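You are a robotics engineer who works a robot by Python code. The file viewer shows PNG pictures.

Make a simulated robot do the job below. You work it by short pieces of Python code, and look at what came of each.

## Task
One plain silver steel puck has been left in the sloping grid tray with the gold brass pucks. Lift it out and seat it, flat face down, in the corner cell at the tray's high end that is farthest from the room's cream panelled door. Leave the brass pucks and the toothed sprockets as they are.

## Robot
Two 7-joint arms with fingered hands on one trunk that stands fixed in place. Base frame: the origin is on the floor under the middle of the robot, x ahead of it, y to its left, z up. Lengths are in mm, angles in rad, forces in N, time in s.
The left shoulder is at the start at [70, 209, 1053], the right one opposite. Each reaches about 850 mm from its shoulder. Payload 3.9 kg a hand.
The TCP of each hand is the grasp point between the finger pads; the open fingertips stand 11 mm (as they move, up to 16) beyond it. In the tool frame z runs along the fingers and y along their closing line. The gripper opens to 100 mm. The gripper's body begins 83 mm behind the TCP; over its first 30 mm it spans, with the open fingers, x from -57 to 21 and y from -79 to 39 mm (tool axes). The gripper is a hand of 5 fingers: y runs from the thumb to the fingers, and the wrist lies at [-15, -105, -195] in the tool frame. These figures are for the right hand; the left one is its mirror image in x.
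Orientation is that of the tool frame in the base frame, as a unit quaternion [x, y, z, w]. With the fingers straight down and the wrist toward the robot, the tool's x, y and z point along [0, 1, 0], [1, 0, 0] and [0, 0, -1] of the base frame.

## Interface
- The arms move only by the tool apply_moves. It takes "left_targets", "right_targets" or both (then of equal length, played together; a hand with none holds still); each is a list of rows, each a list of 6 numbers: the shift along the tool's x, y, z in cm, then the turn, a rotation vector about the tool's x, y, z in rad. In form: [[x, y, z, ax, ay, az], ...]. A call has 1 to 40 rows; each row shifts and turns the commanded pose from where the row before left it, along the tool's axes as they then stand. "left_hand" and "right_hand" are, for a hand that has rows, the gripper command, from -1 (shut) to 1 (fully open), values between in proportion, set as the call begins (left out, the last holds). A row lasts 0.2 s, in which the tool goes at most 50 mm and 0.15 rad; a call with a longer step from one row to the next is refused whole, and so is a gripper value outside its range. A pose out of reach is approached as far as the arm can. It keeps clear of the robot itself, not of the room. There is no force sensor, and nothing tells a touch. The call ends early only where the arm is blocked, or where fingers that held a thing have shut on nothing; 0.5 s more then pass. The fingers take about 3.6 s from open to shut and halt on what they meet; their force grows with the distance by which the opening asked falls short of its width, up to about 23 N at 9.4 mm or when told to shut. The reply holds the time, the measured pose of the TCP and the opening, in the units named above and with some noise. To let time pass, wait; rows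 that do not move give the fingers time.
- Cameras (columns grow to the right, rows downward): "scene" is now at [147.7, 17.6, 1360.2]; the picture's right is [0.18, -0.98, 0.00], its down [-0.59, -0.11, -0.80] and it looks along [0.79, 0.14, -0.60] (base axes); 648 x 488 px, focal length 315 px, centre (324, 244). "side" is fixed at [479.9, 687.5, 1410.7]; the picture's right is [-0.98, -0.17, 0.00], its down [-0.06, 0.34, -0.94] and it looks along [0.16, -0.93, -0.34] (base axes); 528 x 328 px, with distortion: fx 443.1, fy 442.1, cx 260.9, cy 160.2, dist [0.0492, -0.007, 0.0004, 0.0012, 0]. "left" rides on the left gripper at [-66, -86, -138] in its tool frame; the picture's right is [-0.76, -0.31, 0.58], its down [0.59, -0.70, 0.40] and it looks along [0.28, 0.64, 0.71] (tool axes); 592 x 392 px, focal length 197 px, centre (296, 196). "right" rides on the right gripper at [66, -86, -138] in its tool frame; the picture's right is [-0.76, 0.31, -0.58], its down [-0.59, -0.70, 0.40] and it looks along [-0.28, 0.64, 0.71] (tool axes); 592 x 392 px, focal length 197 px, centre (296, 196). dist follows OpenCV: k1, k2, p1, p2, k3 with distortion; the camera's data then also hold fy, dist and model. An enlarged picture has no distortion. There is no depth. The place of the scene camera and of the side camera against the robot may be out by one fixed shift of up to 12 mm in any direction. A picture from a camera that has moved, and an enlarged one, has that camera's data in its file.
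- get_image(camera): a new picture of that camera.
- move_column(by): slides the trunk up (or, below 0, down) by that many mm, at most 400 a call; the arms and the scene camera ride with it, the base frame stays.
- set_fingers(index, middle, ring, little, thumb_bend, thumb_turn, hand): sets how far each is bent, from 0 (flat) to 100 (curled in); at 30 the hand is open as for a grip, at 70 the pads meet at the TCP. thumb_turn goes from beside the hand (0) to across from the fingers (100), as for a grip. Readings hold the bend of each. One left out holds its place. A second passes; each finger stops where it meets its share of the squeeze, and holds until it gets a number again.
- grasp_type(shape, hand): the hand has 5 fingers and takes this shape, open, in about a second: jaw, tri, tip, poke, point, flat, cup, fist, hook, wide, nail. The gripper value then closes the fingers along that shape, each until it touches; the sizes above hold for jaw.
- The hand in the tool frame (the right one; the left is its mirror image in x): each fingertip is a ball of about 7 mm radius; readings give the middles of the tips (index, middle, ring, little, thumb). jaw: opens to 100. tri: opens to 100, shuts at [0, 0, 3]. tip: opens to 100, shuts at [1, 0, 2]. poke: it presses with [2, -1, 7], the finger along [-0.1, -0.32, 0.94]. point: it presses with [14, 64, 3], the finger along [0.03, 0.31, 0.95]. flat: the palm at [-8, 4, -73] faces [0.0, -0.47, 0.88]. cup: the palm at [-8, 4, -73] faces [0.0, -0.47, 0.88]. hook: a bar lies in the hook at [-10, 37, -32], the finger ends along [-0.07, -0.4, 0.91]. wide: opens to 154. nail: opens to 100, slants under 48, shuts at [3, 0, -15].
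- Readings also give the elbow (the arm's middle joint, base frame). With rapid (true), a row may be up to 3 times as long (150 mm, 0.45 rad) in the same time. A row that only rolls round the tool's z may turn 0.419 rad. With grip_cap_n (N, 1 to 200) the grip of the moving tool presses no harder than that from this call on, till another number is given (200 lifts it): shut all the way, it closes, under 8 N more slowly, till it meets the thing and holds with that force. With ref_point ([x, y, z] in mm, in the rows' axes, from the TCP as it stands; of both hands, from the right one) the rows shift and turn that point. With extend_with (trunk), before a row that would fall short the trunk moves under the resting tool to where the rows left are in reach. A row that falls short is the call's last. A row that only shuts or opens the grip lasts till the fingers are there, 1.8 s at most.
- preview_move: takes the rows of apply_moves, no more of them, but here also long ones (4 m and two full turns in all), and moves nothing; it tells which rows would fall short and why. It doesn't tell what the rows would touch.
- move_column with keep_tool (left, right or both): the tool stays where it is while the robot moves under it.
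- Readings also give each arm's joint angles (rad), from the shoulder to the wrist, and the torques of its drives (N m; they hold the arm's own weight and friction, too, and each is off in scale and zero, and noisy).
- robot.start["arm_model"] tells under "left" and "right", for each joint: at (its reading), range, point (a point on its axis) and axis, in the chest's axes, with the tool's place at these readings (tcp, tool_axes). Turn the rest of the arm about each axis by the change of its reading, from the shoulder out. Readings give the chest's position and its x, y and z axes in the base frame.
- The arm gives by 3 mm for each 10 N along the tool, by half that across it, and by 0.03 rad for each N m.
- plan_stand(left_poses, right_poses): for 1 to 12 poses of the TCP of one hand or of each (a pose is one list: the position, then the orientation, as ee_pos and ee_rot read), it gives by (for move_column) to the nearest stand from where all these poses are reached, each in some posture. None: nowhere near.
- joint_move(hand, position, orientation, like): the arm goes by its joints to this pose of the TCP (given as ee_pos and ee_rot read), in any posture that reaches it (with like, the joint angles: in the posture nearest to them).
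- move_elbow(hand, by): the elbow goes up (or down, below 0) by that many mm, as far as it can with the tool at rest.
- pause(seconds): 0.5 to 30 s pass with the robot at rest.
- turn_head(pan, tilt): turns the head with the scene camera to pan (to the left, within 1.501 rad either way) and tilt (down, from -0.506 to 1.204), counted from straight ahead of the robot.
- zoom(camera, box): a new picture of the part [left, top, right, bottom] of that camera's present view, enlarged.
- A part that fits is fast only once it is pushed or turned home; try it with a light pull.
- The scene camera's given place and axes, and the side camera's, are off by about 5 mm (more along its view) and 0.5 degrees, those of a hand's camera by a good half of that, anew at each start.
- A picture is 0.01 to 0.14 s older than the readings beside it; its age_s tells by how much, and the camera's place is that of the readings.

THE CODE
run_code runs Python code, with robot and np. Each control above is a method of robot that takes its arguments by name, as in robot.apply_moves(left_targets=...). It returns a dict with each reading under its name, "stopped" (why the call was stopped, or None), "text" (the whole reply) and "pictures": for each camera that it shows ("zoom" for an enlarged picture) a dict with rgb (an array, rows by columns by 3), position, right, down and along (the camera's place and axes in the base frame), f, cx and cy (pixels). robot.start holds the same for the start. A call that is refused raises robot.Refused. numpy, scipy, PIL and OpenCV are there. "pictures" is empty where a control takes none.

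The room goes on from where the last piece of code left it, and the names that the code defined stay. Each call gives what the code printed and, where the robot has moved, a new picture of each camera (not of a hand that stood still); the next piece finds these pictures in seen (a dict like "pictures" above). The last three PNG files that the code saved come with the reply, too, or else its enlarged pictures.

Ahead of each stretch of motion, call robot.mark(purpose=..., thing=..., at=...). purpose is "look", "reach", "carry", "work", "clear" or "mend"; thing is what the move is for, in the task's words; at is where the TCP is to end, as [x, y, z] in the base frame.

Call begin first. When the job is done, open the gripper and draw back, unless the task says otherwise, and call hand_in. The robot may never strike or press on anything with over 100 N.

Request:
begin()

```text
The code runs in /workdir/runs/start0.
t: 0.0
left_ee_pos: [586.7, 186.6, 1179.0]
left_ee_rot: [0.707, 0.707, 0.001, 0.0]
left_width: 99.8
left_shape: jaw
left_bend: [30.0, 30.0, 30.0, 30.0, 30.0, 98.0]
left_fingertips: [[-6.1, 54.6, 0.0], [11.2, 57.8, 3.9], [27.8, 58.1, -0.1], [42.3, 54.2, -20.9], [-0.1, -58.9, 3.4]]
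left_joint angles: [2.822, 0.473, 0.614, 1.374, -0.471, -1.351, 0.853]
left_joint torques: [12.84, -2.41, 4.16, -5.54, -0.26, 0.62, -0.03]
left_elbow: [173.4, 321.7, 1296.0]
right_ee_pos: [446.2, -223.6, 1228.2]
right_ee_rot: [0.707, 0.707, 0.0, 0.0]
right_width: 100.0
right_shape: jaw
right_bend: [30.0, 30.0, 30.0, 30.0, 30.0, 98.0]
right_fingertips: [[6.0, 54.8, 0.0], [-11.0, 56.9, 3.8], [-27.5, 57.2, -0.8], [-43.4, 53.2, -20.1], [0.0, -58.0, 3.1]]
right_joint angles: [2.96, 0.911, 0.997, 1.691, -0.525, -1.909, 1.265]
right_joint torques: [7.88, -5.79, 5.85, -5.39, -0.38, 0.21, 0.0]
right_elbow: [121.4, -420.1, 1242.8]
trunk travel left (down, up): [-694.0, 146.0]
chest position: [-0.8, 0.7, 1053.3]
chest axes: [[1.0, 0.0, 0.0], [0.0, 1.0, 0.0], [0.0, 0.0, 1.0]]
head pan, tilt: [0.178, 0.648]
at 0 s; pictures: scene, right, left, side
```

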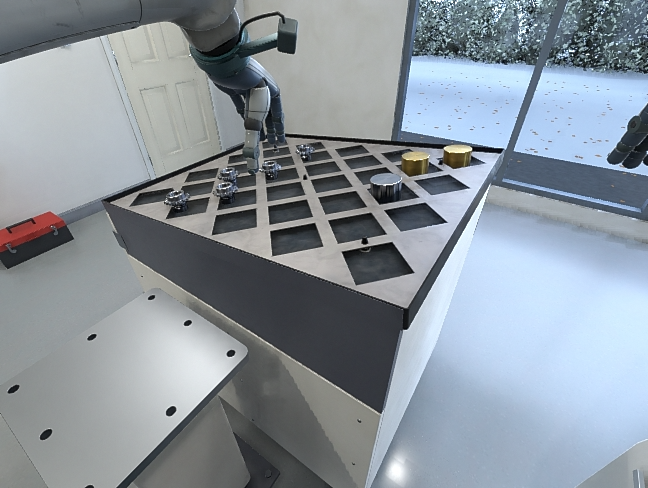

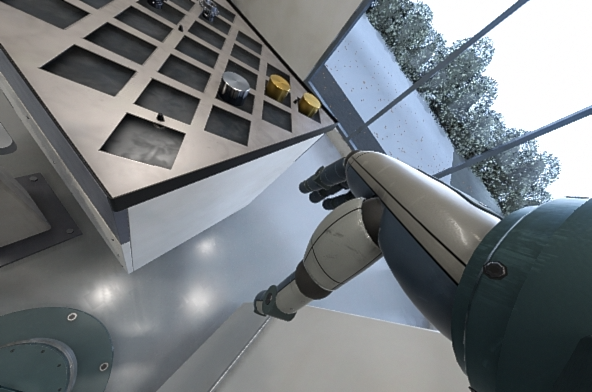

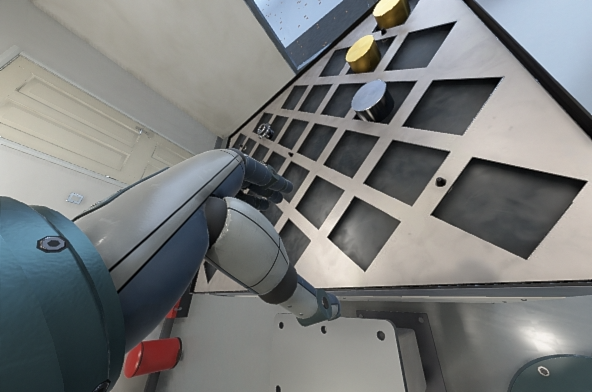

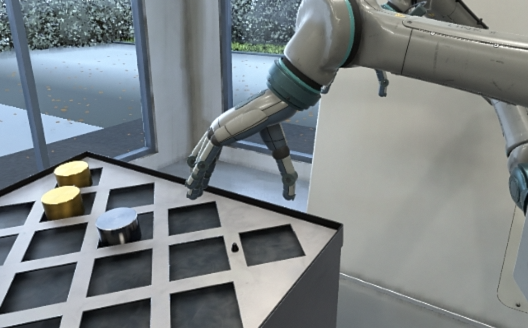

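```python
from PIL import Image
import json
print(robot.start.keys())
P=robot.start['pictures']
for k,v in P.items():
    print(k,{a:(b if a!='rgb' else b.shape) for a,b in v.items()})
print(robot.start['arm_model'])
def save(p,name,scale=1):
    im=Image.fromarray(np.asarray(p['rgb']).astype(np.uint8))
    if scale!=1: im=im.resize((int(im.width*scale),int(im.height*scale)),Image.LANCZOS)
    im.save(name)
z1=robot.zoom(camera='scene',box=[300,120,520,320])
print(z1['text'])
z1=z1['pictures']['zoom'];print({a:(b if a!='rgb' else b.shape) for a,b in z1.items()})
z2=robot.zoom(camera='scene',box=[90,120,330,300])['pictures']['zoom']
z3=robot.zoom(camera='side',box=[0,130,350,328])['pictures']['zoom']
save(z1,'z1.png');save(z2,'z2.png');save(z3,'z3.png')
```

```text
dict_keys(['stopped', 'text', 't', 'left_ee_pos', 'left_ee_rot', 'left_width', 'left_shape', 'left_bend', 'left_fingertips', 'left_joint angles', 'left_joint torques', 'left_elbow', 'right_ee_pos', 'right_ee_rot', 'right_width', 'right_shape', 'right_bend', 'right_fingertips', 'right_joint angles', 'right_joint torques', 'right_elbow', 'trunk travel left (down, up)', 'chest position', 'chest axes', 'head pan, tilt', 'pictures', 'arm_model'])
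scene {'position': array([ 147.7,   17.6, 1360.2]), 'right': array([ 0.1774, -0.9841,  0.    ]), 'down': array([-0.5931, -0.1069, -0.798 ]), 'along': array([ 0.7853,  0.1415, -0.6027]), 'f': 315.3, 'cx': 324.0, 'cy': 244.0, 'age_s': 0.046, 'rgb': (488, 648, 3)}
right {'position': array([ 359.8, -158.2, 1365.2]), 'right': array([ 0.3068, -0.7583,  0.5752]), 'down': array([-0.703 , -0.588 , -0.4001]), 'along': array([ 0.6416, -0.2816, -0.7135]), 'f': 197.0, 'cx': 296.0, 'cy': 196.0, 'age_s': 0.036, 'rgb': (392, 592, 3)}
left {'position': array([ 500. ,  121.4, 1318.8]), 'right': array([-0.3062, -0.7569, -0.5773]), 'down': array([-0.7028,  0.5888, -0.3991]), 'along': array([ 0.6421,  0.2835, -0.7123]), 'f': 197.0, 'cx': 296.0, 'cy': 196.0, 'age_s': 0.047, 'rgb': (392, 592, 3)}
side {'position': array([ 479.9,  687.5, 1410.7]), 'right': array([-0.9849, -0.1729,  0.    ]), 'down': array([-0.0589,  0.3358, -0.9401]), 'along': array([ 0.1625, -0.9259, -0.3409]), 'f': 443.1, 'cx': 260.9, 'cy': 160.2, 'fy': 442.1, 'dist': array([ 0.0492, -0.007 ,  0.0004,  0.0012,  0.    ]), 'model': 'radial', 'age_s': 0.017, 'rgb': (328, 528, 3)}
{'left': {'at': [2.82272, 0.47229, 0.61366, 1.37305, -0.47072, -1.35158, 0.85312], 'range': [[-1.15192, 2.96706], [-0.40143, 2.56563], [-2.56563, 2.56563], [0.03491, 2.51327], [-2.86234, 2.86234], [-2.86234, 2.86234], [-3.00197, 3.00197]], 'point': [[70.0, 139.5, 0.0], [70.0, 208.7, 0.0], [94.1, 248.1, 73.1], [175.9, 324.6, 243.4], [275.7, 296.3, 285.2], [481.0, 201.6, 321.6], [514.2, 201.6, 277.7]], 'axis': [[0.0, -1.0, 0.0], [-0.9496, 0.0, 0.3135], [-0.2791, -0.455, -0.8456], [0.4302, 0.728, -0.5337], [-0.8966, 0.4134, -0.1588], [-0.8217, -0.5699, 0.0062], [-0.6024, -0.0003, 0.7982]], 'slides': [False, False, False, False, False, False, False], 'tcp':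 [586.4, 186.6, 126.7], 'tool_axes': [[-0.0005, 1.0, 0.0], [1.0, 0.0005, 0.0008], [0.0008, 0.0, -1.0]]}, 'right': {'at': [2.96008, 0.91176, 0.99676, 1.69192, -0.525, -1.90939, 1.26589], 'range': [[-1.15192, 2.96706], [-0.40143, 2.56563], [-2.56563, 2.56563], [0.03491, 2.51327], [-2.86234, 2.86234], [-2.86234, 2.86234], [-3.00197, 3.00197]], 'point': [[70.0, -139.5, 0.0], [70.0, -208.7, 0.0], [79.5, -277.1, 52.1], [121.2, -421.3, 190.0], [195.4, -377.4, 261.3], [341.0, -238.6, 370.8], [374.1, -238.6, 326.9]], 'axis': [[0.0, -1.0, 0.0], [0.9836, 0.0, -0.1805], [0.1106, -0.7906, 0.6023], [-0.7484, 0.3325, 0.5739], [0.6358, 0.6059, 0.4781], [0.9607, -0.2598, 0.0977], [0.6019, 0.0004, -0.7986]], 'slides': [False, False, False, False, False, False, False], 'tcp': [446.3, -223.5, 175.9], 'tool_axes': [[-0.0002, 1.0, 0.0003], [1.0, 0.0002, 0.0001], [0.0001, 0.0003, -1.0]]}}
2.44 times; it has an f, cx and cy of its own
{'position': array([ 147.7,   17.6, 1360.2]), 'right': array([ 0.1774, -0.9841,  0.    ]), 'down': array([-0.5931, -0.1069, -0.798 ]), 'along': array([ 0.7853,  0.1415, -0.6027]), 'f': 769.3, 'cx': 114.2, 'cy': 302.6, 'age_s': 0.046, 'rgb': (488, 648, 3)}
at 0 s; pictures: z1.png, z2.png, z3.png
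```

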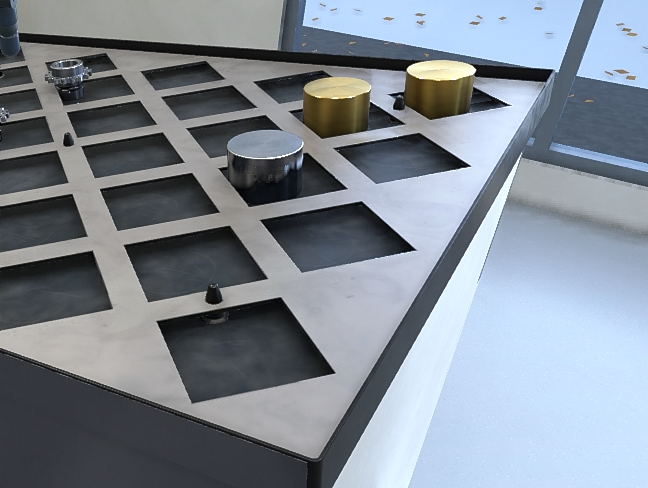

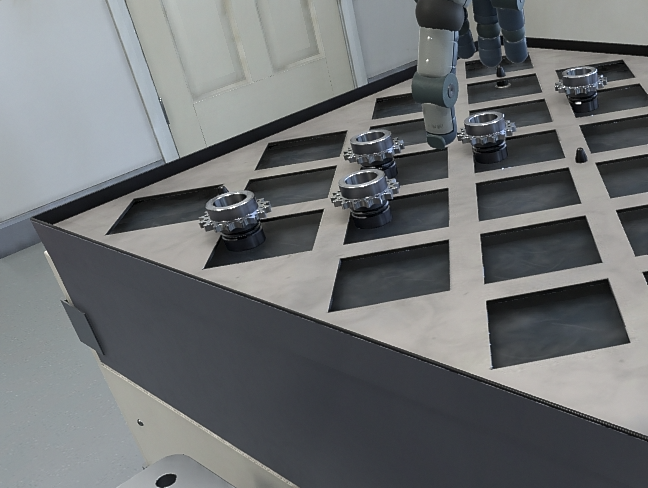

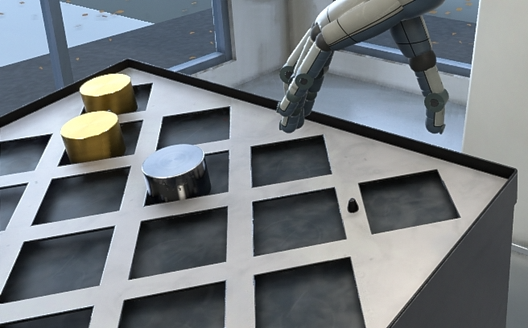

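```python
def Z(cam,box): return robot.zoom(camera=cam,box=box)['pictures']['zoom']
a1=Z('scene',[320,160,470,300]); a2=Z('side',[80,170,350,328]); a3=Z('left',[330,40,592,280]);a4=Z('right',[80,50,345,230])
save(a1,'a1.png',2);save(a2,'a2.png',2);save(a3,'a3.png',2);save(a4,'a4.png',2)
```

```text
at 0 s; pictures: a2.png, a3.png, a4.png
```

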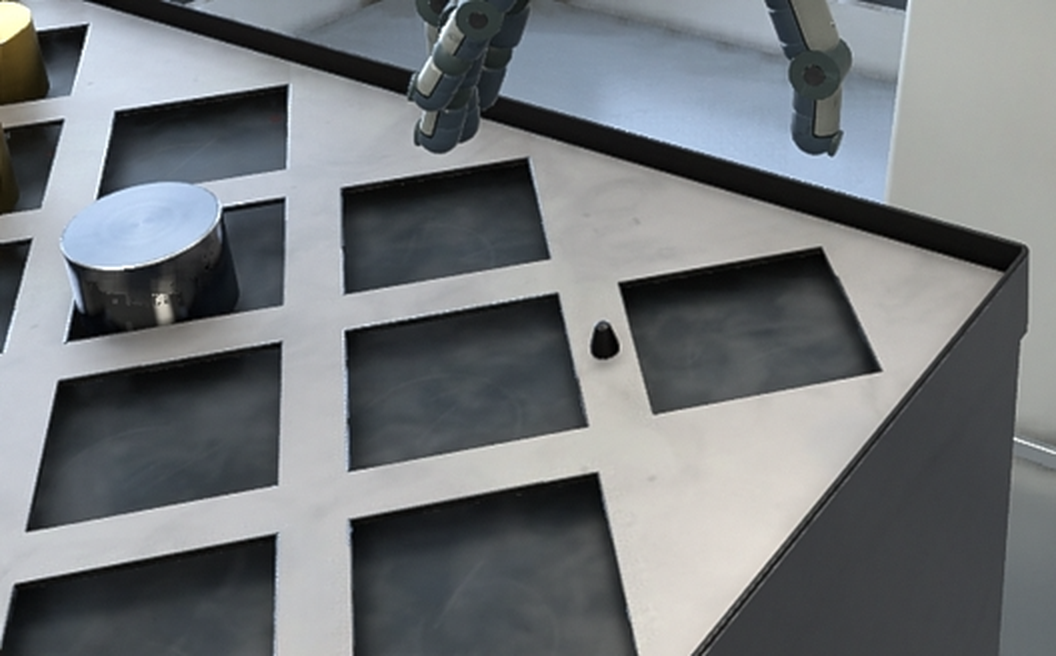

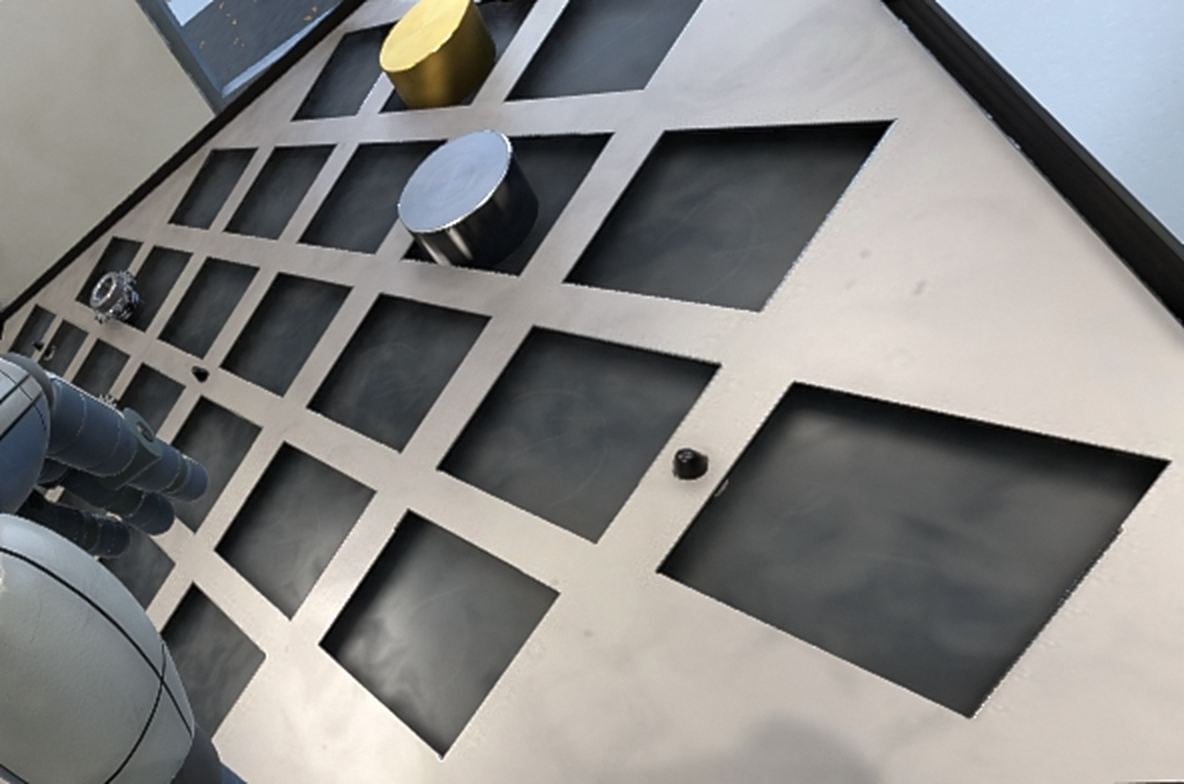

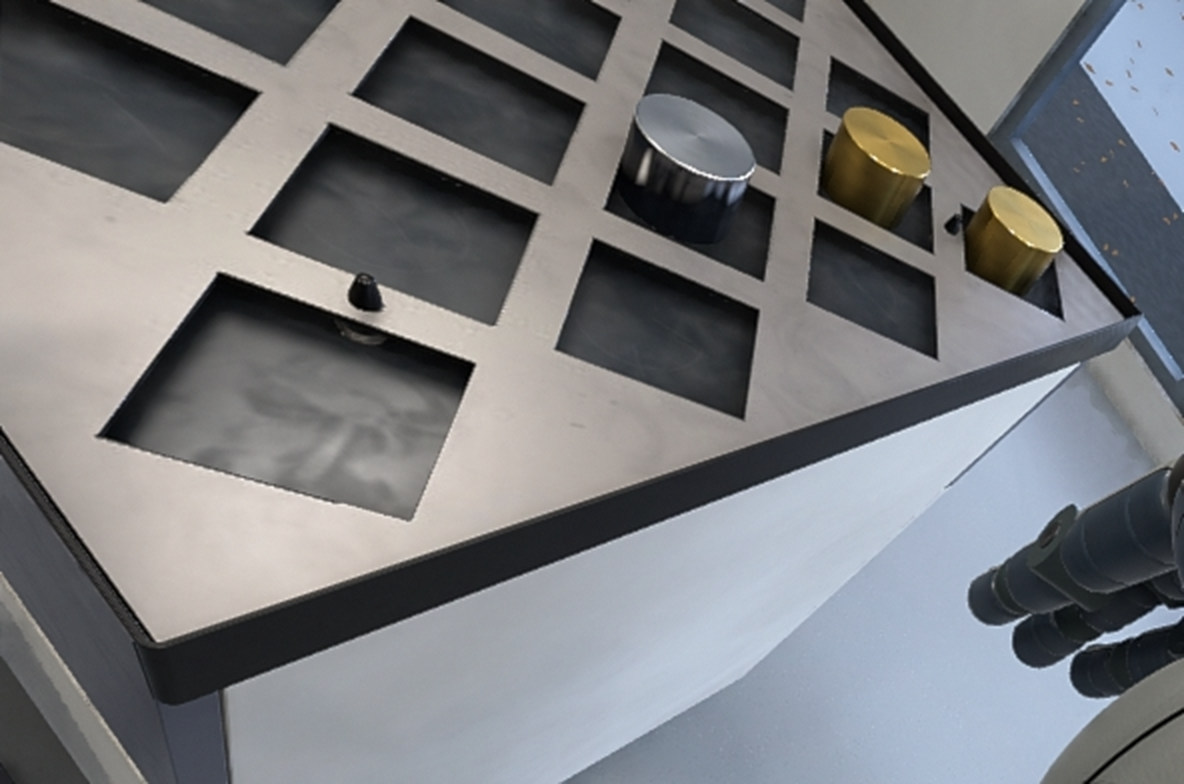

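View /workdir/runs/start0/a1.png

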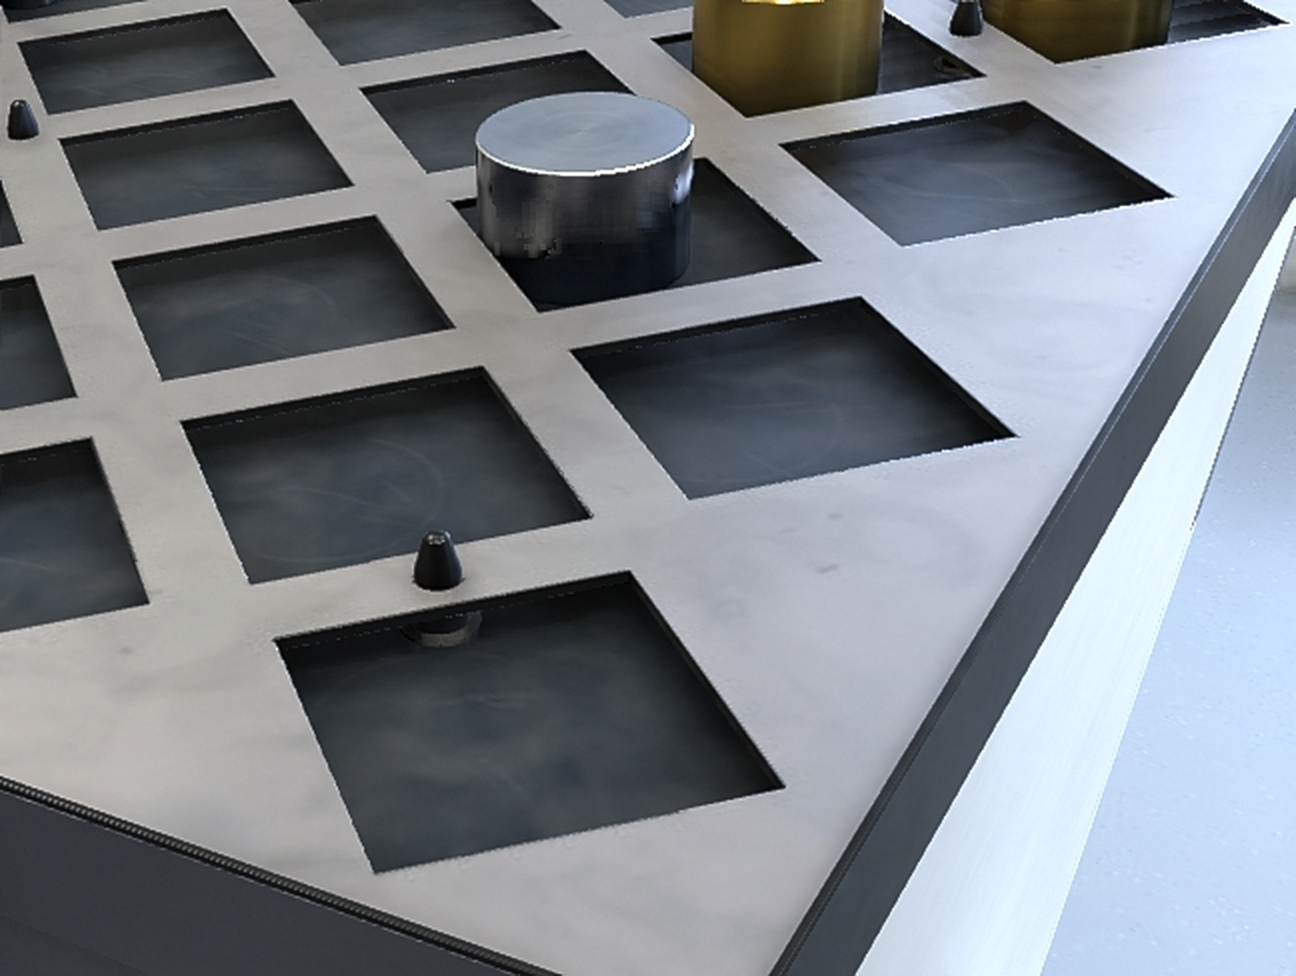

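```python
from scipy.optimize import least_squares
from scipy.spatial.transform import Rotation as Rot
def ray(c,u,v,s=1):
    u=(u)/s; v=(v)/s
    d=np.array(c['along'])+np.array(c['right'])*(u-c['cx'])/c['f']+np.array(c['down'])*(v-c['cy'])/c.get('fy',c['f'])
    return np.array(c['position'],float),d/np.linalg.norm(d)
def tri(rs):
    A=np.zeros((3,3));b=np.zeros(3)
    for o,d in rs:
        M=np.eye(3)-np.outer(d,d);A+=M;b+=M@o
    p=np.linalg.solve(A,b)
    return p,[round(float(np.linalg.norm(np.cross(p-o,d))),1) for o,d in rs]
def proj(c,p,s=1):
    q=np.asarray(p,float)-c['position']
    z=q@c['along']
    return np.stack([(q@c['right'])/z*c['f']+c['cx'],(q@c['down'])/z*c.get('fy',c['f'])+c['cy']],-1)*s
cams=[a1,a3,a4,a2]
obs={
'T_TL':[(275,640),(657,571),(218,272),(653,414)],
'T_TR':[(632,571),(793,382),(476,363),(619,282)],
'T_BR':[(785,788),(1170,461),(412,520),(822,247)],
'T_BL':[(375,873),(972,717),(97,436),(882,371)],
'B_TL':[(180,421),(438,469),(330,123),(349,471)],
'B_TR':[(485,366),(533,326),(540,213),(346,330)],
'B_BR':[(594,517),(721,364),(495,325),(559,293)],
'B_BL':[(251,583),(597,543),(247,233),(588,427)],
'C_TL':[(570,350),(565,282),(594,238),(343,294)],
'C_TR':[(862,296),(665,130),(759,308),(341,187)],
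'C_BR':[(1018,436),(895,120),(744,419),(529,157)],
'C_BL':[(690,499),(762,311),(555,348),(551,259)],
'S_TL':[(449,201),(403,257),None,(66,342)],
'S_TR':[(708,157),None,(776,197),None],
'S_BR':[(821,261),(614,133),(764,281),(285,198)],
'S_BL':[(540,311),(520,275),(605,210),(283,306)],
'D_TL':[(113,261),(307,408),(410,16),(26,531)],
'D_TR':[(375,215),(381,293),(586,102),(59,380)],
'D_BR':[(455,328),(491,317),(552,185),(282,342)],
'D_BL':[(163,380),(402,452),(351,95),(279,485)],
}
np.set_printoptions(precision=3,suppress=True)
pts={}
for k,o in obs.items():
    p,e=tri([ray(c,*uv,2) for c,uv in zip(cams,o) if uv]);pts[k]=p;print(k,p.round(1),e)
X=np.array(list(pts.values()));m=X.mean(0);n=np.linalg.svd(X-m)[2][2];n*=np.sign(n[2]);print(n,np.degrees(np.arccos(n[2])),((X-m)@n).round(1))
def adj(c,x):
    R=Rot.from_rotvec(x[3:]).as_matrix()
    d=dict(c);d['position']=c['position']+x[:3]
    for a in('right','down','along'): d[a]=R@c[a]
    return d
keys=list(obs)
sig=[(8,0.009),(3,0.005),(3,0.005),(8,0.009)]
def res(x):
    r=[]
    cs=[adj(c,x[6*i:6*i+6]) for i,c in enumerate(cams)]
    for i in range(4):
        r+=list(x[6*i:6*i+3]/sig[i][0])+list(x[6*i+3:6*i+6]/sig[i][1])
    for j,k in enumerate(keys):
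        p=x[24+3*j:27+3*j]
        for c,uv in zip(cs,obs[k]):
            if uv: r+=list((proj(c,p,2)-uv)/1.5)
    return np.array(r)
s=least_squares(res,np.r_[np.zeros(24),X.ravel()],x_scale='jac')
print(s.x[:24].reshape(4,6),np.sqrt((s.fun[24:]**2).mean())*1.5)
corr=s.x[:24].reshape(4,6)
X=s.x[24:].reshape(-1,3);pts=dict(zip(keys,X))
for k in keys: print(k,pts[k].round(1))
m=X.mean(0);n=np.linalg.svd(X-m)[2][2];n*=np.sign(n[2]);print(n,np.degrees(np.arccos(n[2])),((X-m)@n).round(1))
for c in 'TBCSD':
    q=[pts[c+'_'+a] for a in('TL','TR','BR','BL')]
    print(c,np.mean(q,0),[round(np.linalg.norm(q[i]-q[i-1]),1) for i in range(4)])
```

```text
T_TL [607.7  67.9 990.9] [2.0, 3.7, 3.8, 4.6]
T_TR [643.6 -24.1 999.6] [2.7, 4.0, 3.6, 4.2]
T_BR [ 551.3  -59.9 1008.8] [1.9, 3.8, 2.6, 3.7]
T_BL [ 514.5   31.8 1000.6] [1.6, 3.7, 3.2, 3.8]
B_TL [726.7 114.  979.4] [2.5, 3.9, 3.9, 4.5]
B_TR [763.3  21.8 987.9] [2.9, 4.1, 3.5, 4.2]
B_BR [671.  -14.3 997. ] [2.6, 3.6, 3.3, 3.5]
B_BL [634.   78.2 988.6] [2.4, 3.9, 3.4, 4.0]
C_TL [774.2  -5.4 990.1] [2.8, 3.8, 4.1, 5.1]
C_TR [810.2 -96.7 999.5] [3.3, 3.4, 4.3, 4.8]
C_BR [ 717.4 -132.7 1008.4] [3.1, 3.3, 4.1, 4.4]
C_BL [680.9 -40.8 999.8] [2.6, 3.5, 3.5, 4.3]
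S_TL [894.5  41.4 980.4] [1.5, 4.2, 3.1]
S_TR [909.4 -52.9 998.2] [2.0, 2.0]
S_BR [838.  -86.3 996. ] [3.3, 3.4, 4.1, 4.2]
S_BL [801.5   5.  987.6] [3.1, 3.4, 4.0, 3.8]
D_TL [846.4 159.9 967.7] [2.9, 4.2, 4.1, 4.8]
D_TR [882.6  68.1 976.5] [2.8, 3.9, 3.7, 4.5]
D_BR [790.7  32.7 985.2] [2.6, 3.8, 3.6, 3.9]
D_BL [753.8 124.4 977. ] [2.6, 3.7, 3.7, 3.8]
[0.046 0.119 0.992] 7.330158028278624 [ 0.5 -0.1  0.5  1.6  0.1 -0.7 -0.3  0.7 -1.3 -1.3 -1.  -0.2  0.1  7.3
 -2.2 -1.4 -0.6 -1.1 -0.9  0.2]
[[-0.075 -0.475 -7.928  0.002 -0.002  0.004]
 [ 1.374 -1.316 -0.92   0.001 -0.    -0.001]
 [-0.76   1.147  2.361 -0.     0.    -0.001]
 [-4.291  1.676 -2.318  0.002  0.003  0.001]] 0.6272660708638738
T_TL [606.7  69.1 987.8]
T_TR [643.  -23.1 996.4]
T_BR [ 550.4  -58.7 1005.5]
T_BL [513.3  33.  997.4]
B_TL [725.9 115.2 976.5]
B_TR [762.4  22.9 985.1]
B_BR [670.2 -13.1 994.1]
B_BL [633.1  79.4 985.7]
C_TL [773.3  -4.1 987.4]
C_TR [809.4 -95.7 996.6]
C_BR [ 716.6 -131.4 1005.5]
C_BL [679.9 -39.6 997. ]
S_TL [892.7  42.8 976.5]
S_TR [925.7 -50.1 986.5]
S_BR [837.  -85.  993.3]
S_BL [800.5   6.4 985. ]
D_TL [845.8 161.1 964.8]
D_TR [881.8  69.3 973.8]
D_BR [789.7  33.8 982.3]
D_BL [752.9 125.6 974.1]
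[0.051 0.115 0.992] 7.20587575931191 [-0.1 -0.3 -0.1  0.5 -0.  -0.2 -0.1  0.3 -0.5 -0.   0.   0.3  0.1  1.1
 -0.6 -0.3 -0.2 -0.  -0.3  0.2]
T [578.345   5.097 996.775] [np.float64(100.6), np.float64(99.4), np.float64(99.6), np.float64(99.3)]
B [697.896  51.098 985.334] [np.float64(99.9), np.float64(99.7), np.float64(99.4), np.float64(99.9)]
C [744.784 -67.675 996.614] [np.float64(100.4), np.float64(98.9), np.float64(99.9), np.float64(99.3)]
S [863.986 -21.462 985.318] [np.float64(99.5), np.float64(99.1), np.float64(95.6), np.float64(98.8)]
D [817.521  97.469 973.757] [np.float64(99.9), np.float64(99.0), np.float64(99.1), np.float64(99.2)]
at 0 s; pictures: none, as the robot has not moved
```

```python
b1=Z('scene',[345,157,430,221]); b2=Z('side',[80,198,168,253]); b3=Z('left',[325,70,424,136]);b4=Z('right',[185,57,284,123])
save(b1,'b1.png',2);save(b2,'b2.png',2);save(b3,'b3.png',2);save(b4,'b4.png',2)
```

```text
at 0 s; pictures: b2.png, b3.png, b4.png
```

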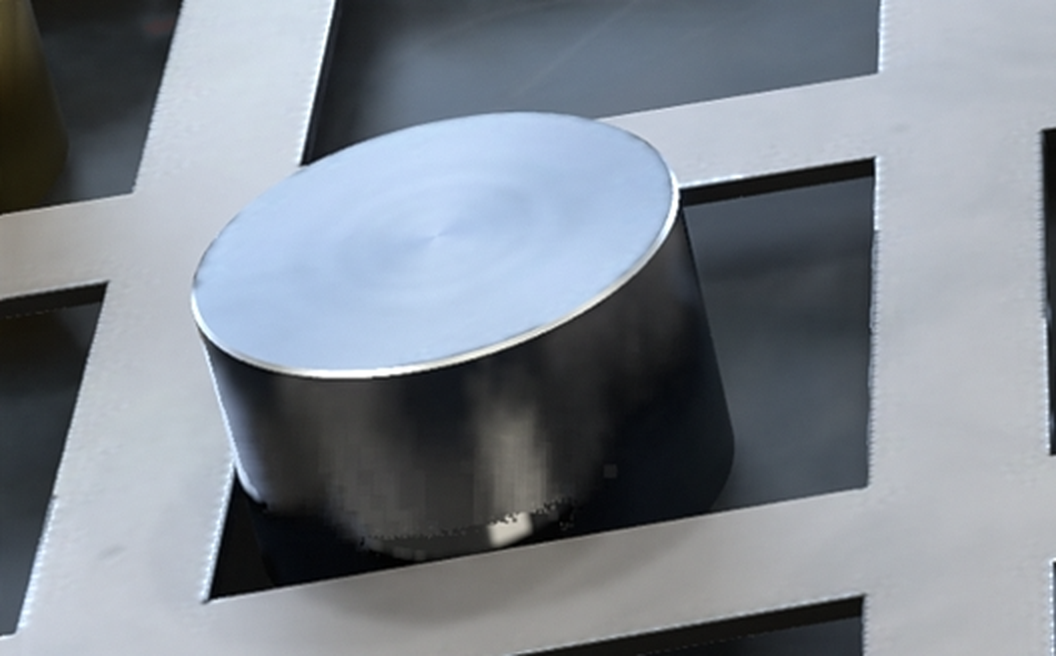

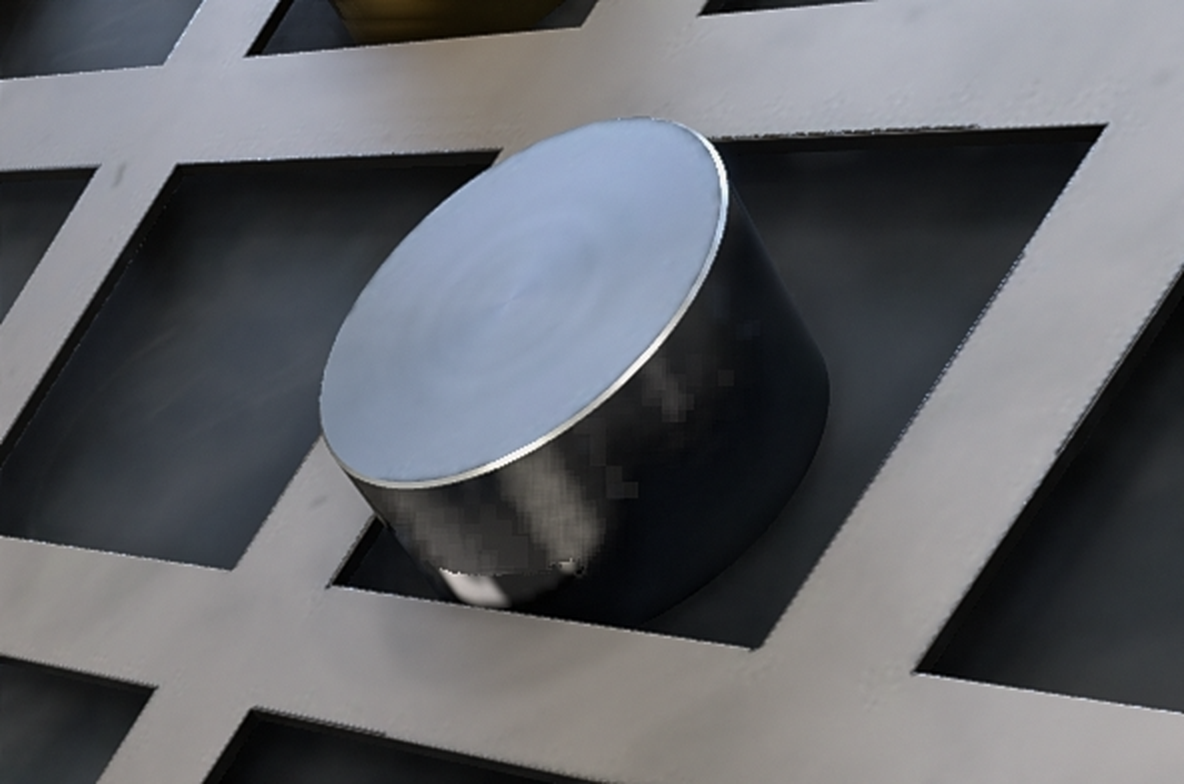

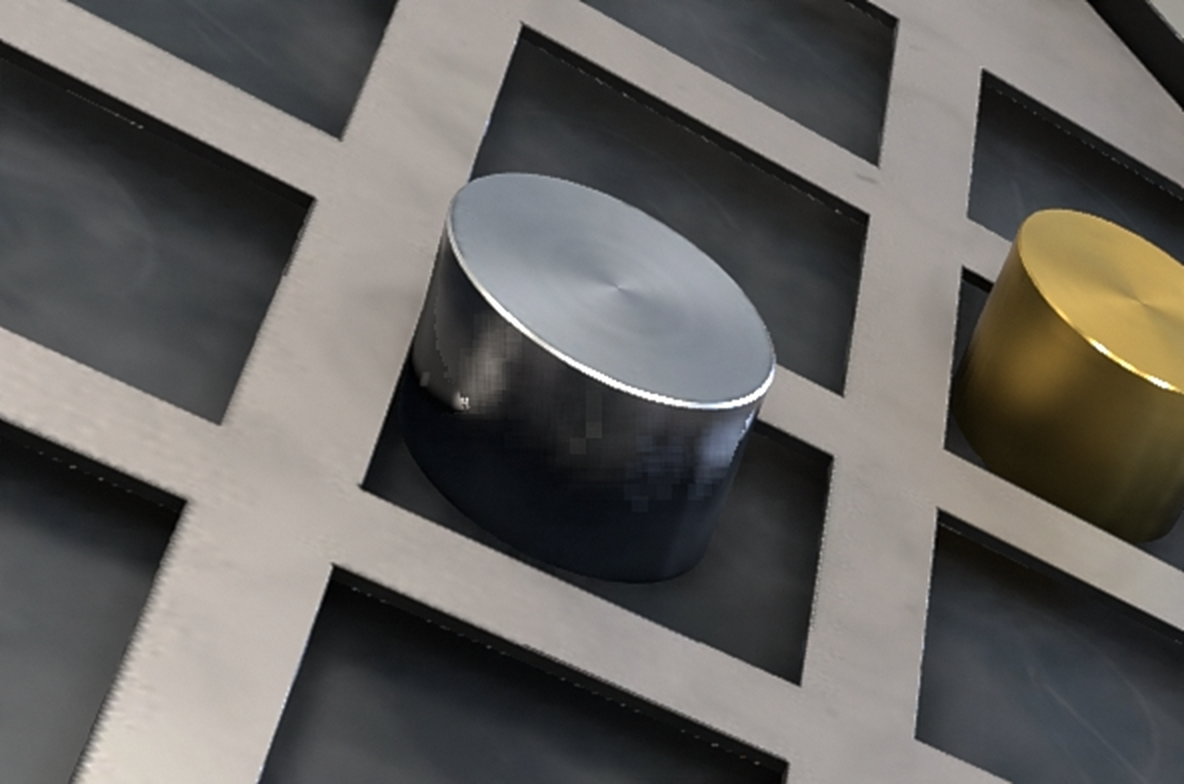

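View /workdir/runs/start0/b1.png

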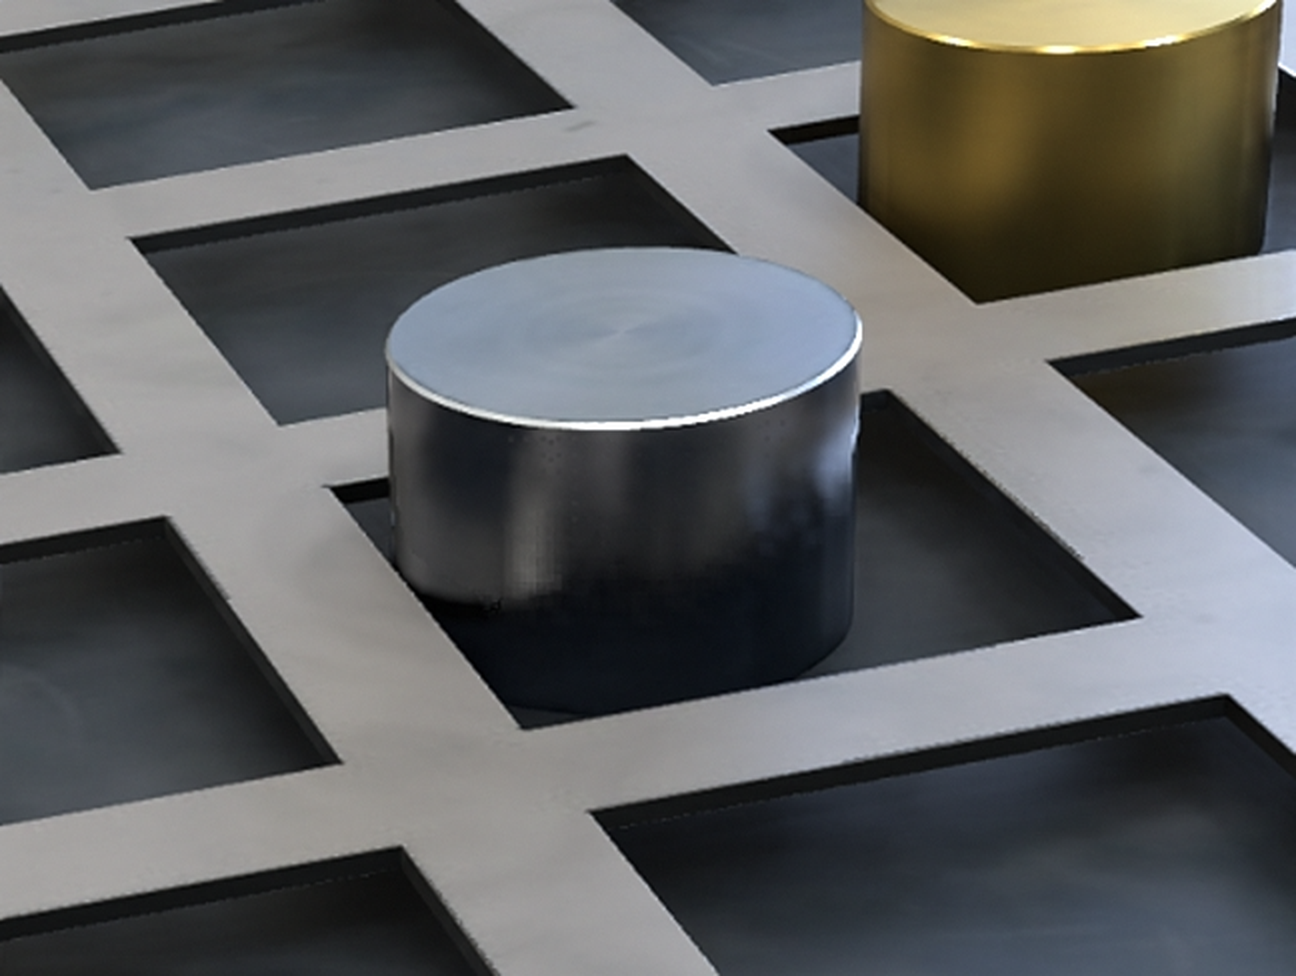

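```python
cb=[adj(c,x) for c,x in zip([b1,b3,b4,b2],corr)]
pc,e=tri([ray(c,*uv,2) for c,uv in zip(cb,[(622,333),(510,300),(617,289),(437,235)])]);print(pc,e,(pc-m)@n)
def onplane(c,uv,p0,nn,s=2):
    o,d=ray(c,*uv,s);return o+d*((p0-o)@nn)/(d@nn)
rim=[[(386,350),(863,328),(620,429),(640,247)],[(320,400),(728,190),(640,118),(410,489),(600,403)],[(447,222),(776,365),(700,410),(520,173),(560,358)],[(192,300),(681,195),(350,379),(520,112)]]
for c,r in zip(cb,rim): print([round(np.linalg.norm(onplane(c,uv,pc-n*0.5,n)-pc),1) for uv in r])
bot=[[(800,674),(560,711),(835,650)],[(660,615),(760,535),(815,450)],[(640,582),(520,550),(450,495)],[(722,495)]]
for h in (44,46,48,50,52,54):
    print(h,[[round(np.linalg.norm(onplane(c,uv,pc-n*h,n)-(pc-n*h)),1) for uv in r] for c,r in zip(cb,bot)])
for k,o in {'TL':[(326,485),(327,587),None,(203,603)],'BL':[(523,730),(760,651),(360,486),(869,488)],'BR':[(1143,617),(1109,124),(801,686),(877,156)],'TR':[(889,389),None,(834,456),None]}.items():
    print(k,tri([ray(c,*uv,2) for c,uv in zip(cb,o) if uv]))
sc=adj(P['scene'],corr[0])
print('door bottom/ray',ray(sc,170,130)[1],ray(adj(P['left'],corr[1]),100,130)[1])
print('tray corners',[onplane(sc,uv,m+n*10,n,1) for uv in [(406,309),(503,150),(103,200),(280,135)]])
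print('brass',[onplane(sc,uv,pc,n,1) for uv in [(415,156),(458,149)]])
d1=Z('scene',[0,0,300,260]);d2=Z('left',[0,20,260,250])
save(d1,'d1.png',1.5);save(d2,'d2.png',1.5)
```

```text
[ 873.15    -2.307 1017.282] [0.2, 0.5, 0.7, 0.3] 34.48272451845895
[np.float64(37.5), np.float64(37.3), np.float64(37.8), np.float64(38.4)]
[np.float64(38.0), np.float64(37.2), np.float64(37.2), np.float64(37.6), np.float64(36.9)]
[np.float64(37.6), np.float64(37.5), np.float64(39.2), np.float64(37.3), np.float64(38.8)]
[np.float64(37.5), np.float64(37.9), np.float64(37.9), np.float64(37.7)]
44 [[np.float64(44.5), np.float64(47.2), np.float64(42.5)], [np.float64(42.6), np.float64(41.8), np.float64(40.2)], [np.float64(43.6), np.float64(45.6), np.float64(42.6)], [np.float64(42.1)]]
46 [[np.float64(41.5), np.float64(43.3), np.float64(40.2)], [np.float64(40.5), np.float64(39.8), np.float64(38.7)], [np.float64(41.1), np.float64(42.6), np.float64(40.0)], [np.float64(40.4)]]
48 [[np.float64(38.6), np.float64(39.3), np.float64(38.2)], [np.float64(38.5), np.float64(37.8), np.float64(37.3)], [np.float64(38.8), np.float64(39.6), np.float64(37.5)], [np.float64(38.8)]]
50 [[np.float64(36.0), np.float64(35.4), np.float64(36.6)], [np.float64(36.4), np.float64(35.9), np.float64(36.0)], [np.float64(36.5), np.float64(36.6), np.float64(35.1)], [np.float64(37.3)]]
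52 [[np.float64(33.7), np.float64(31.5), np.float64(35.3)], [np.float64(34.4), np.float64(33.9), np.float64(34.7)], [np.float64(34.4), np.float64(33.7), np.float64(32.8)], [np.float64(36.1)]]
54 [[np.float64(31.7), np.float64(27.7), np.float64(34.6)], [np.float64(32.3), np.float64(32.0), np.float64(33.6)], [np.float64(32.4), np.float64(30.7), np.float64(30.6)], [np.float64(35.1)]]
TL (array([893.503,  43.53 , 975.898]), [0.2, 0.3, 0.1])
BL (array([799.537,   7.086, 985.029]), [0.1, 0.1, 0.1, 0.2])
BR (array([836.244, -85.496, 993.712]), [0.2, 0.2, 0.4, 0.1])
TR (array([928.785, -49.792, 984.721]), [0.2, 0.2])
door bottom/ray [ 0.779  0.568 -0.266] [ 0.816  0.578 -0.002]
tray corners [array([ 457.69 ,  -40.695, 1018.32 ]), array([1128.138, -333.456, 1017.824]), array([831.181, 800.396, 901.965]), array([1464.524,  453.645,  909.61 ])]
brass [array([1034.897,  -78.714, 1017.83 ]), array([1080.145, -197.938, 1029.294])]
at 0 s; pictures: d1.png, d2.png
```

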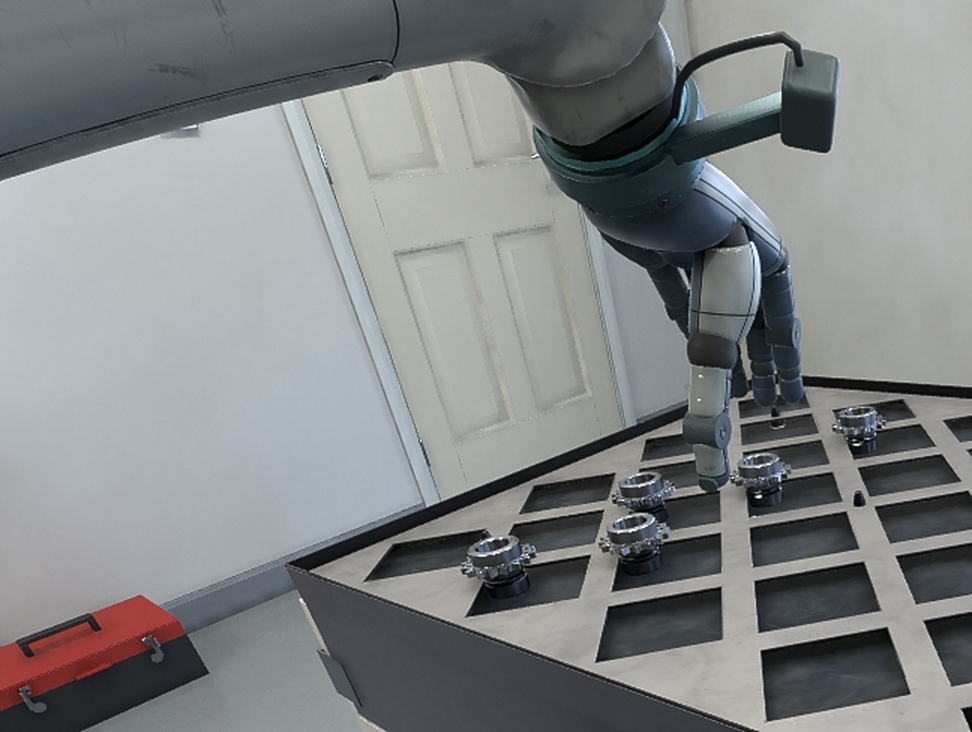

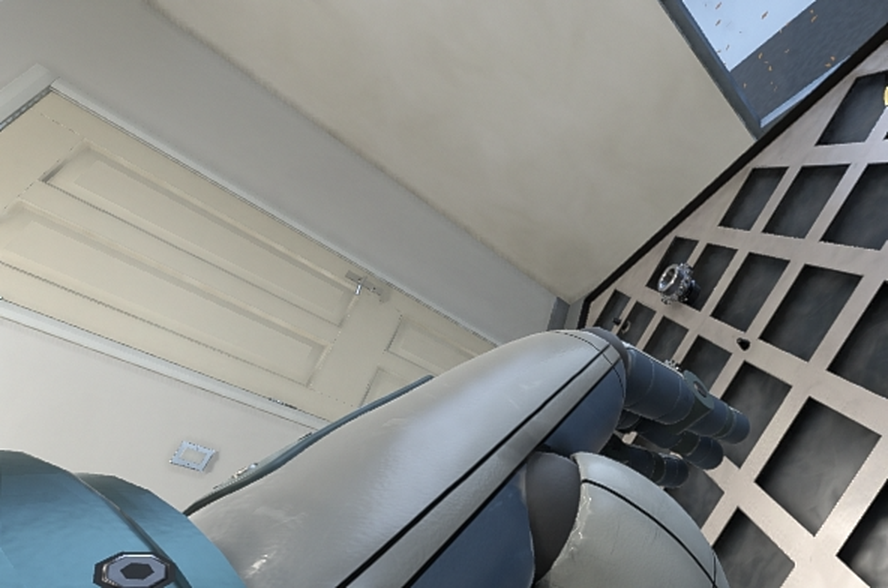

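```python
AM=robot.start['arm_model']
def fk(hand,q,dz=0,full=False):
    M=AM[hand];R=np.eye(3);t=np.zeros(3);ps=[]
    for i in range(7):
        a=np.array(M['axis'][i]);a=a/np.linalg.norm(a);p=np.array(M['point'][i])
        ps.append(R@p+t)
        Ri=Rot.from_rotvec(a*(q[i]-M['at'][i])).as_matrix()
        t=t+R@(p-Ri@p);R=R@Ri
    off=np.array([0,0,1053.0+dz])
    T=R@np.array(M['tcp'])+t+off;Rt=R@np.array(M['tool_axes']).T
    return (T,Rt,np.array(ps)+off) if full else (T,Rt)
q=np.array(AM['left']['at'])
for e in (0.035,0.1,0.2,0.3,0.4,0.5,0.6,0.7):
    q2=q.copy();q2[3]=e;T,R,ps=fk('left',q2,full=True);print(e,np.linalg.norm(ps[5]-ps[1]))
n=np.array([0.051,0.115,0.992]);n/=np.linalg.norm(n)
def ori(hand,head,pitch,roll):
    h=np.array([np.cos(np.radians(head)),np.sin(np.radians(head)),0]);h-=n*(h@n);h/=np.linalg.norm(h)
    l=np.cross(n,h);y=l if hand=='left' else -l
    th=np.radians(pitch);z=h*np.cos(th)-n*np.sin(th)
    R=np.c_[np.cross(y,z),y,z]
    ax=np.cross(y,n)
    return Rot.from_rotvec(ax*np.radians(roll)).as_matrix()@R
def pose(p,R): return [float(v) for v in list(p)+list(Rot.from_matrix(R).as_quat())]
g=pc-n*12
print(robot.plan_stand(left_poses=[list(map(float,g))+[0.707,0.707,0,0]])['text'])
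for hand,sg in(('left',1),('right',-1)):
  for pitch in (25,30,35,40,45):
    for roll in (0,8):
        best=None
        for head in range(-80,81):
            R=ori(hand,head,pitch,roll);w=g+R@np.array([15*sg,-105,-195]);d=np.linalg.norm(w[:2]-[70,208.7*sg])
            if best is None or d<best[0]:best=(d,head,w,R)
        r=robot.plan_stand(**{hand+'_poses':[pose(g,best[3])]})
        print(hand,pitch,roll,round(best[0],1),best[1],best[2].round(),r['text'][:200].replace('\n',' | '))
h1=Z('side',[160,70,340,210]);h2=Z('scene',[190,50,320,180])
save(h1,'h1.png',2);save(h2,'h2.png',2)
```

```text
0.035 625.8785716158312
0.1 627.1264712010869
0.2 627.7604808302962
0.3 626.8347831865774
0.4 624.3517336612872
0.5 620.3176514754383
0.6 614.7428070245344
0.7 607.6414015160307
by: None
left 25 0 620.6 -44 [ 671.   56. 1078.] by: None
left 25 8 615.9 -46 [ 666.   55. 1063.] by: None
left 30 0 626.7 -45 [ 678.   56. 1094.] by: None
left 30 8 620.7 -48 [ 672.   58. 1078.] by: None
left 35 0 633.9 -46 [ 685.   56. 1108.] by: None
left 35 8 626.5 -49 [ 677.   55. 1093.] by: None
left 40 0 642.0 -47 [ 693.   54. 1123.] by: None
left 40 8 633.1 -51 [ 684.   55. 1107.] by: None
left 45 0 651.0 -49 [ 702.   54. 1136.] by: None
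left 45 8 640.6 -53 [ 692.   54. 1120.] by: None
right 25 0 623.3 45 [ 673.  -49. 1090.] by: None
right 25 8 617.7 47 [ 668.  -52. 1076.] by: None
right 30 0 630.3 46 [ 679.  -46. 1105.] by: None
right 30 8 623.4 48 [ 672.  -48. 1090.] by: None
right 35 0 638.3 47 [ 686.  -42. 1120.] by: None
right 35 8 630.1 50 [ 679.  -46. 1105.] by: None
right 40 0 647.3 49 [ 695.  -40. 1134.] by: None
right 40 8 637.5 52 [ 686.  -43. 1118.] by: None
right 45 0 657.0 50 [ 703.  -34. 1146.] by: None
right 45 8 645.7 54 [ 693.  -38. 1131.] by: None
at 0 s; pictures: scene, side, h1.png, h2.png
```

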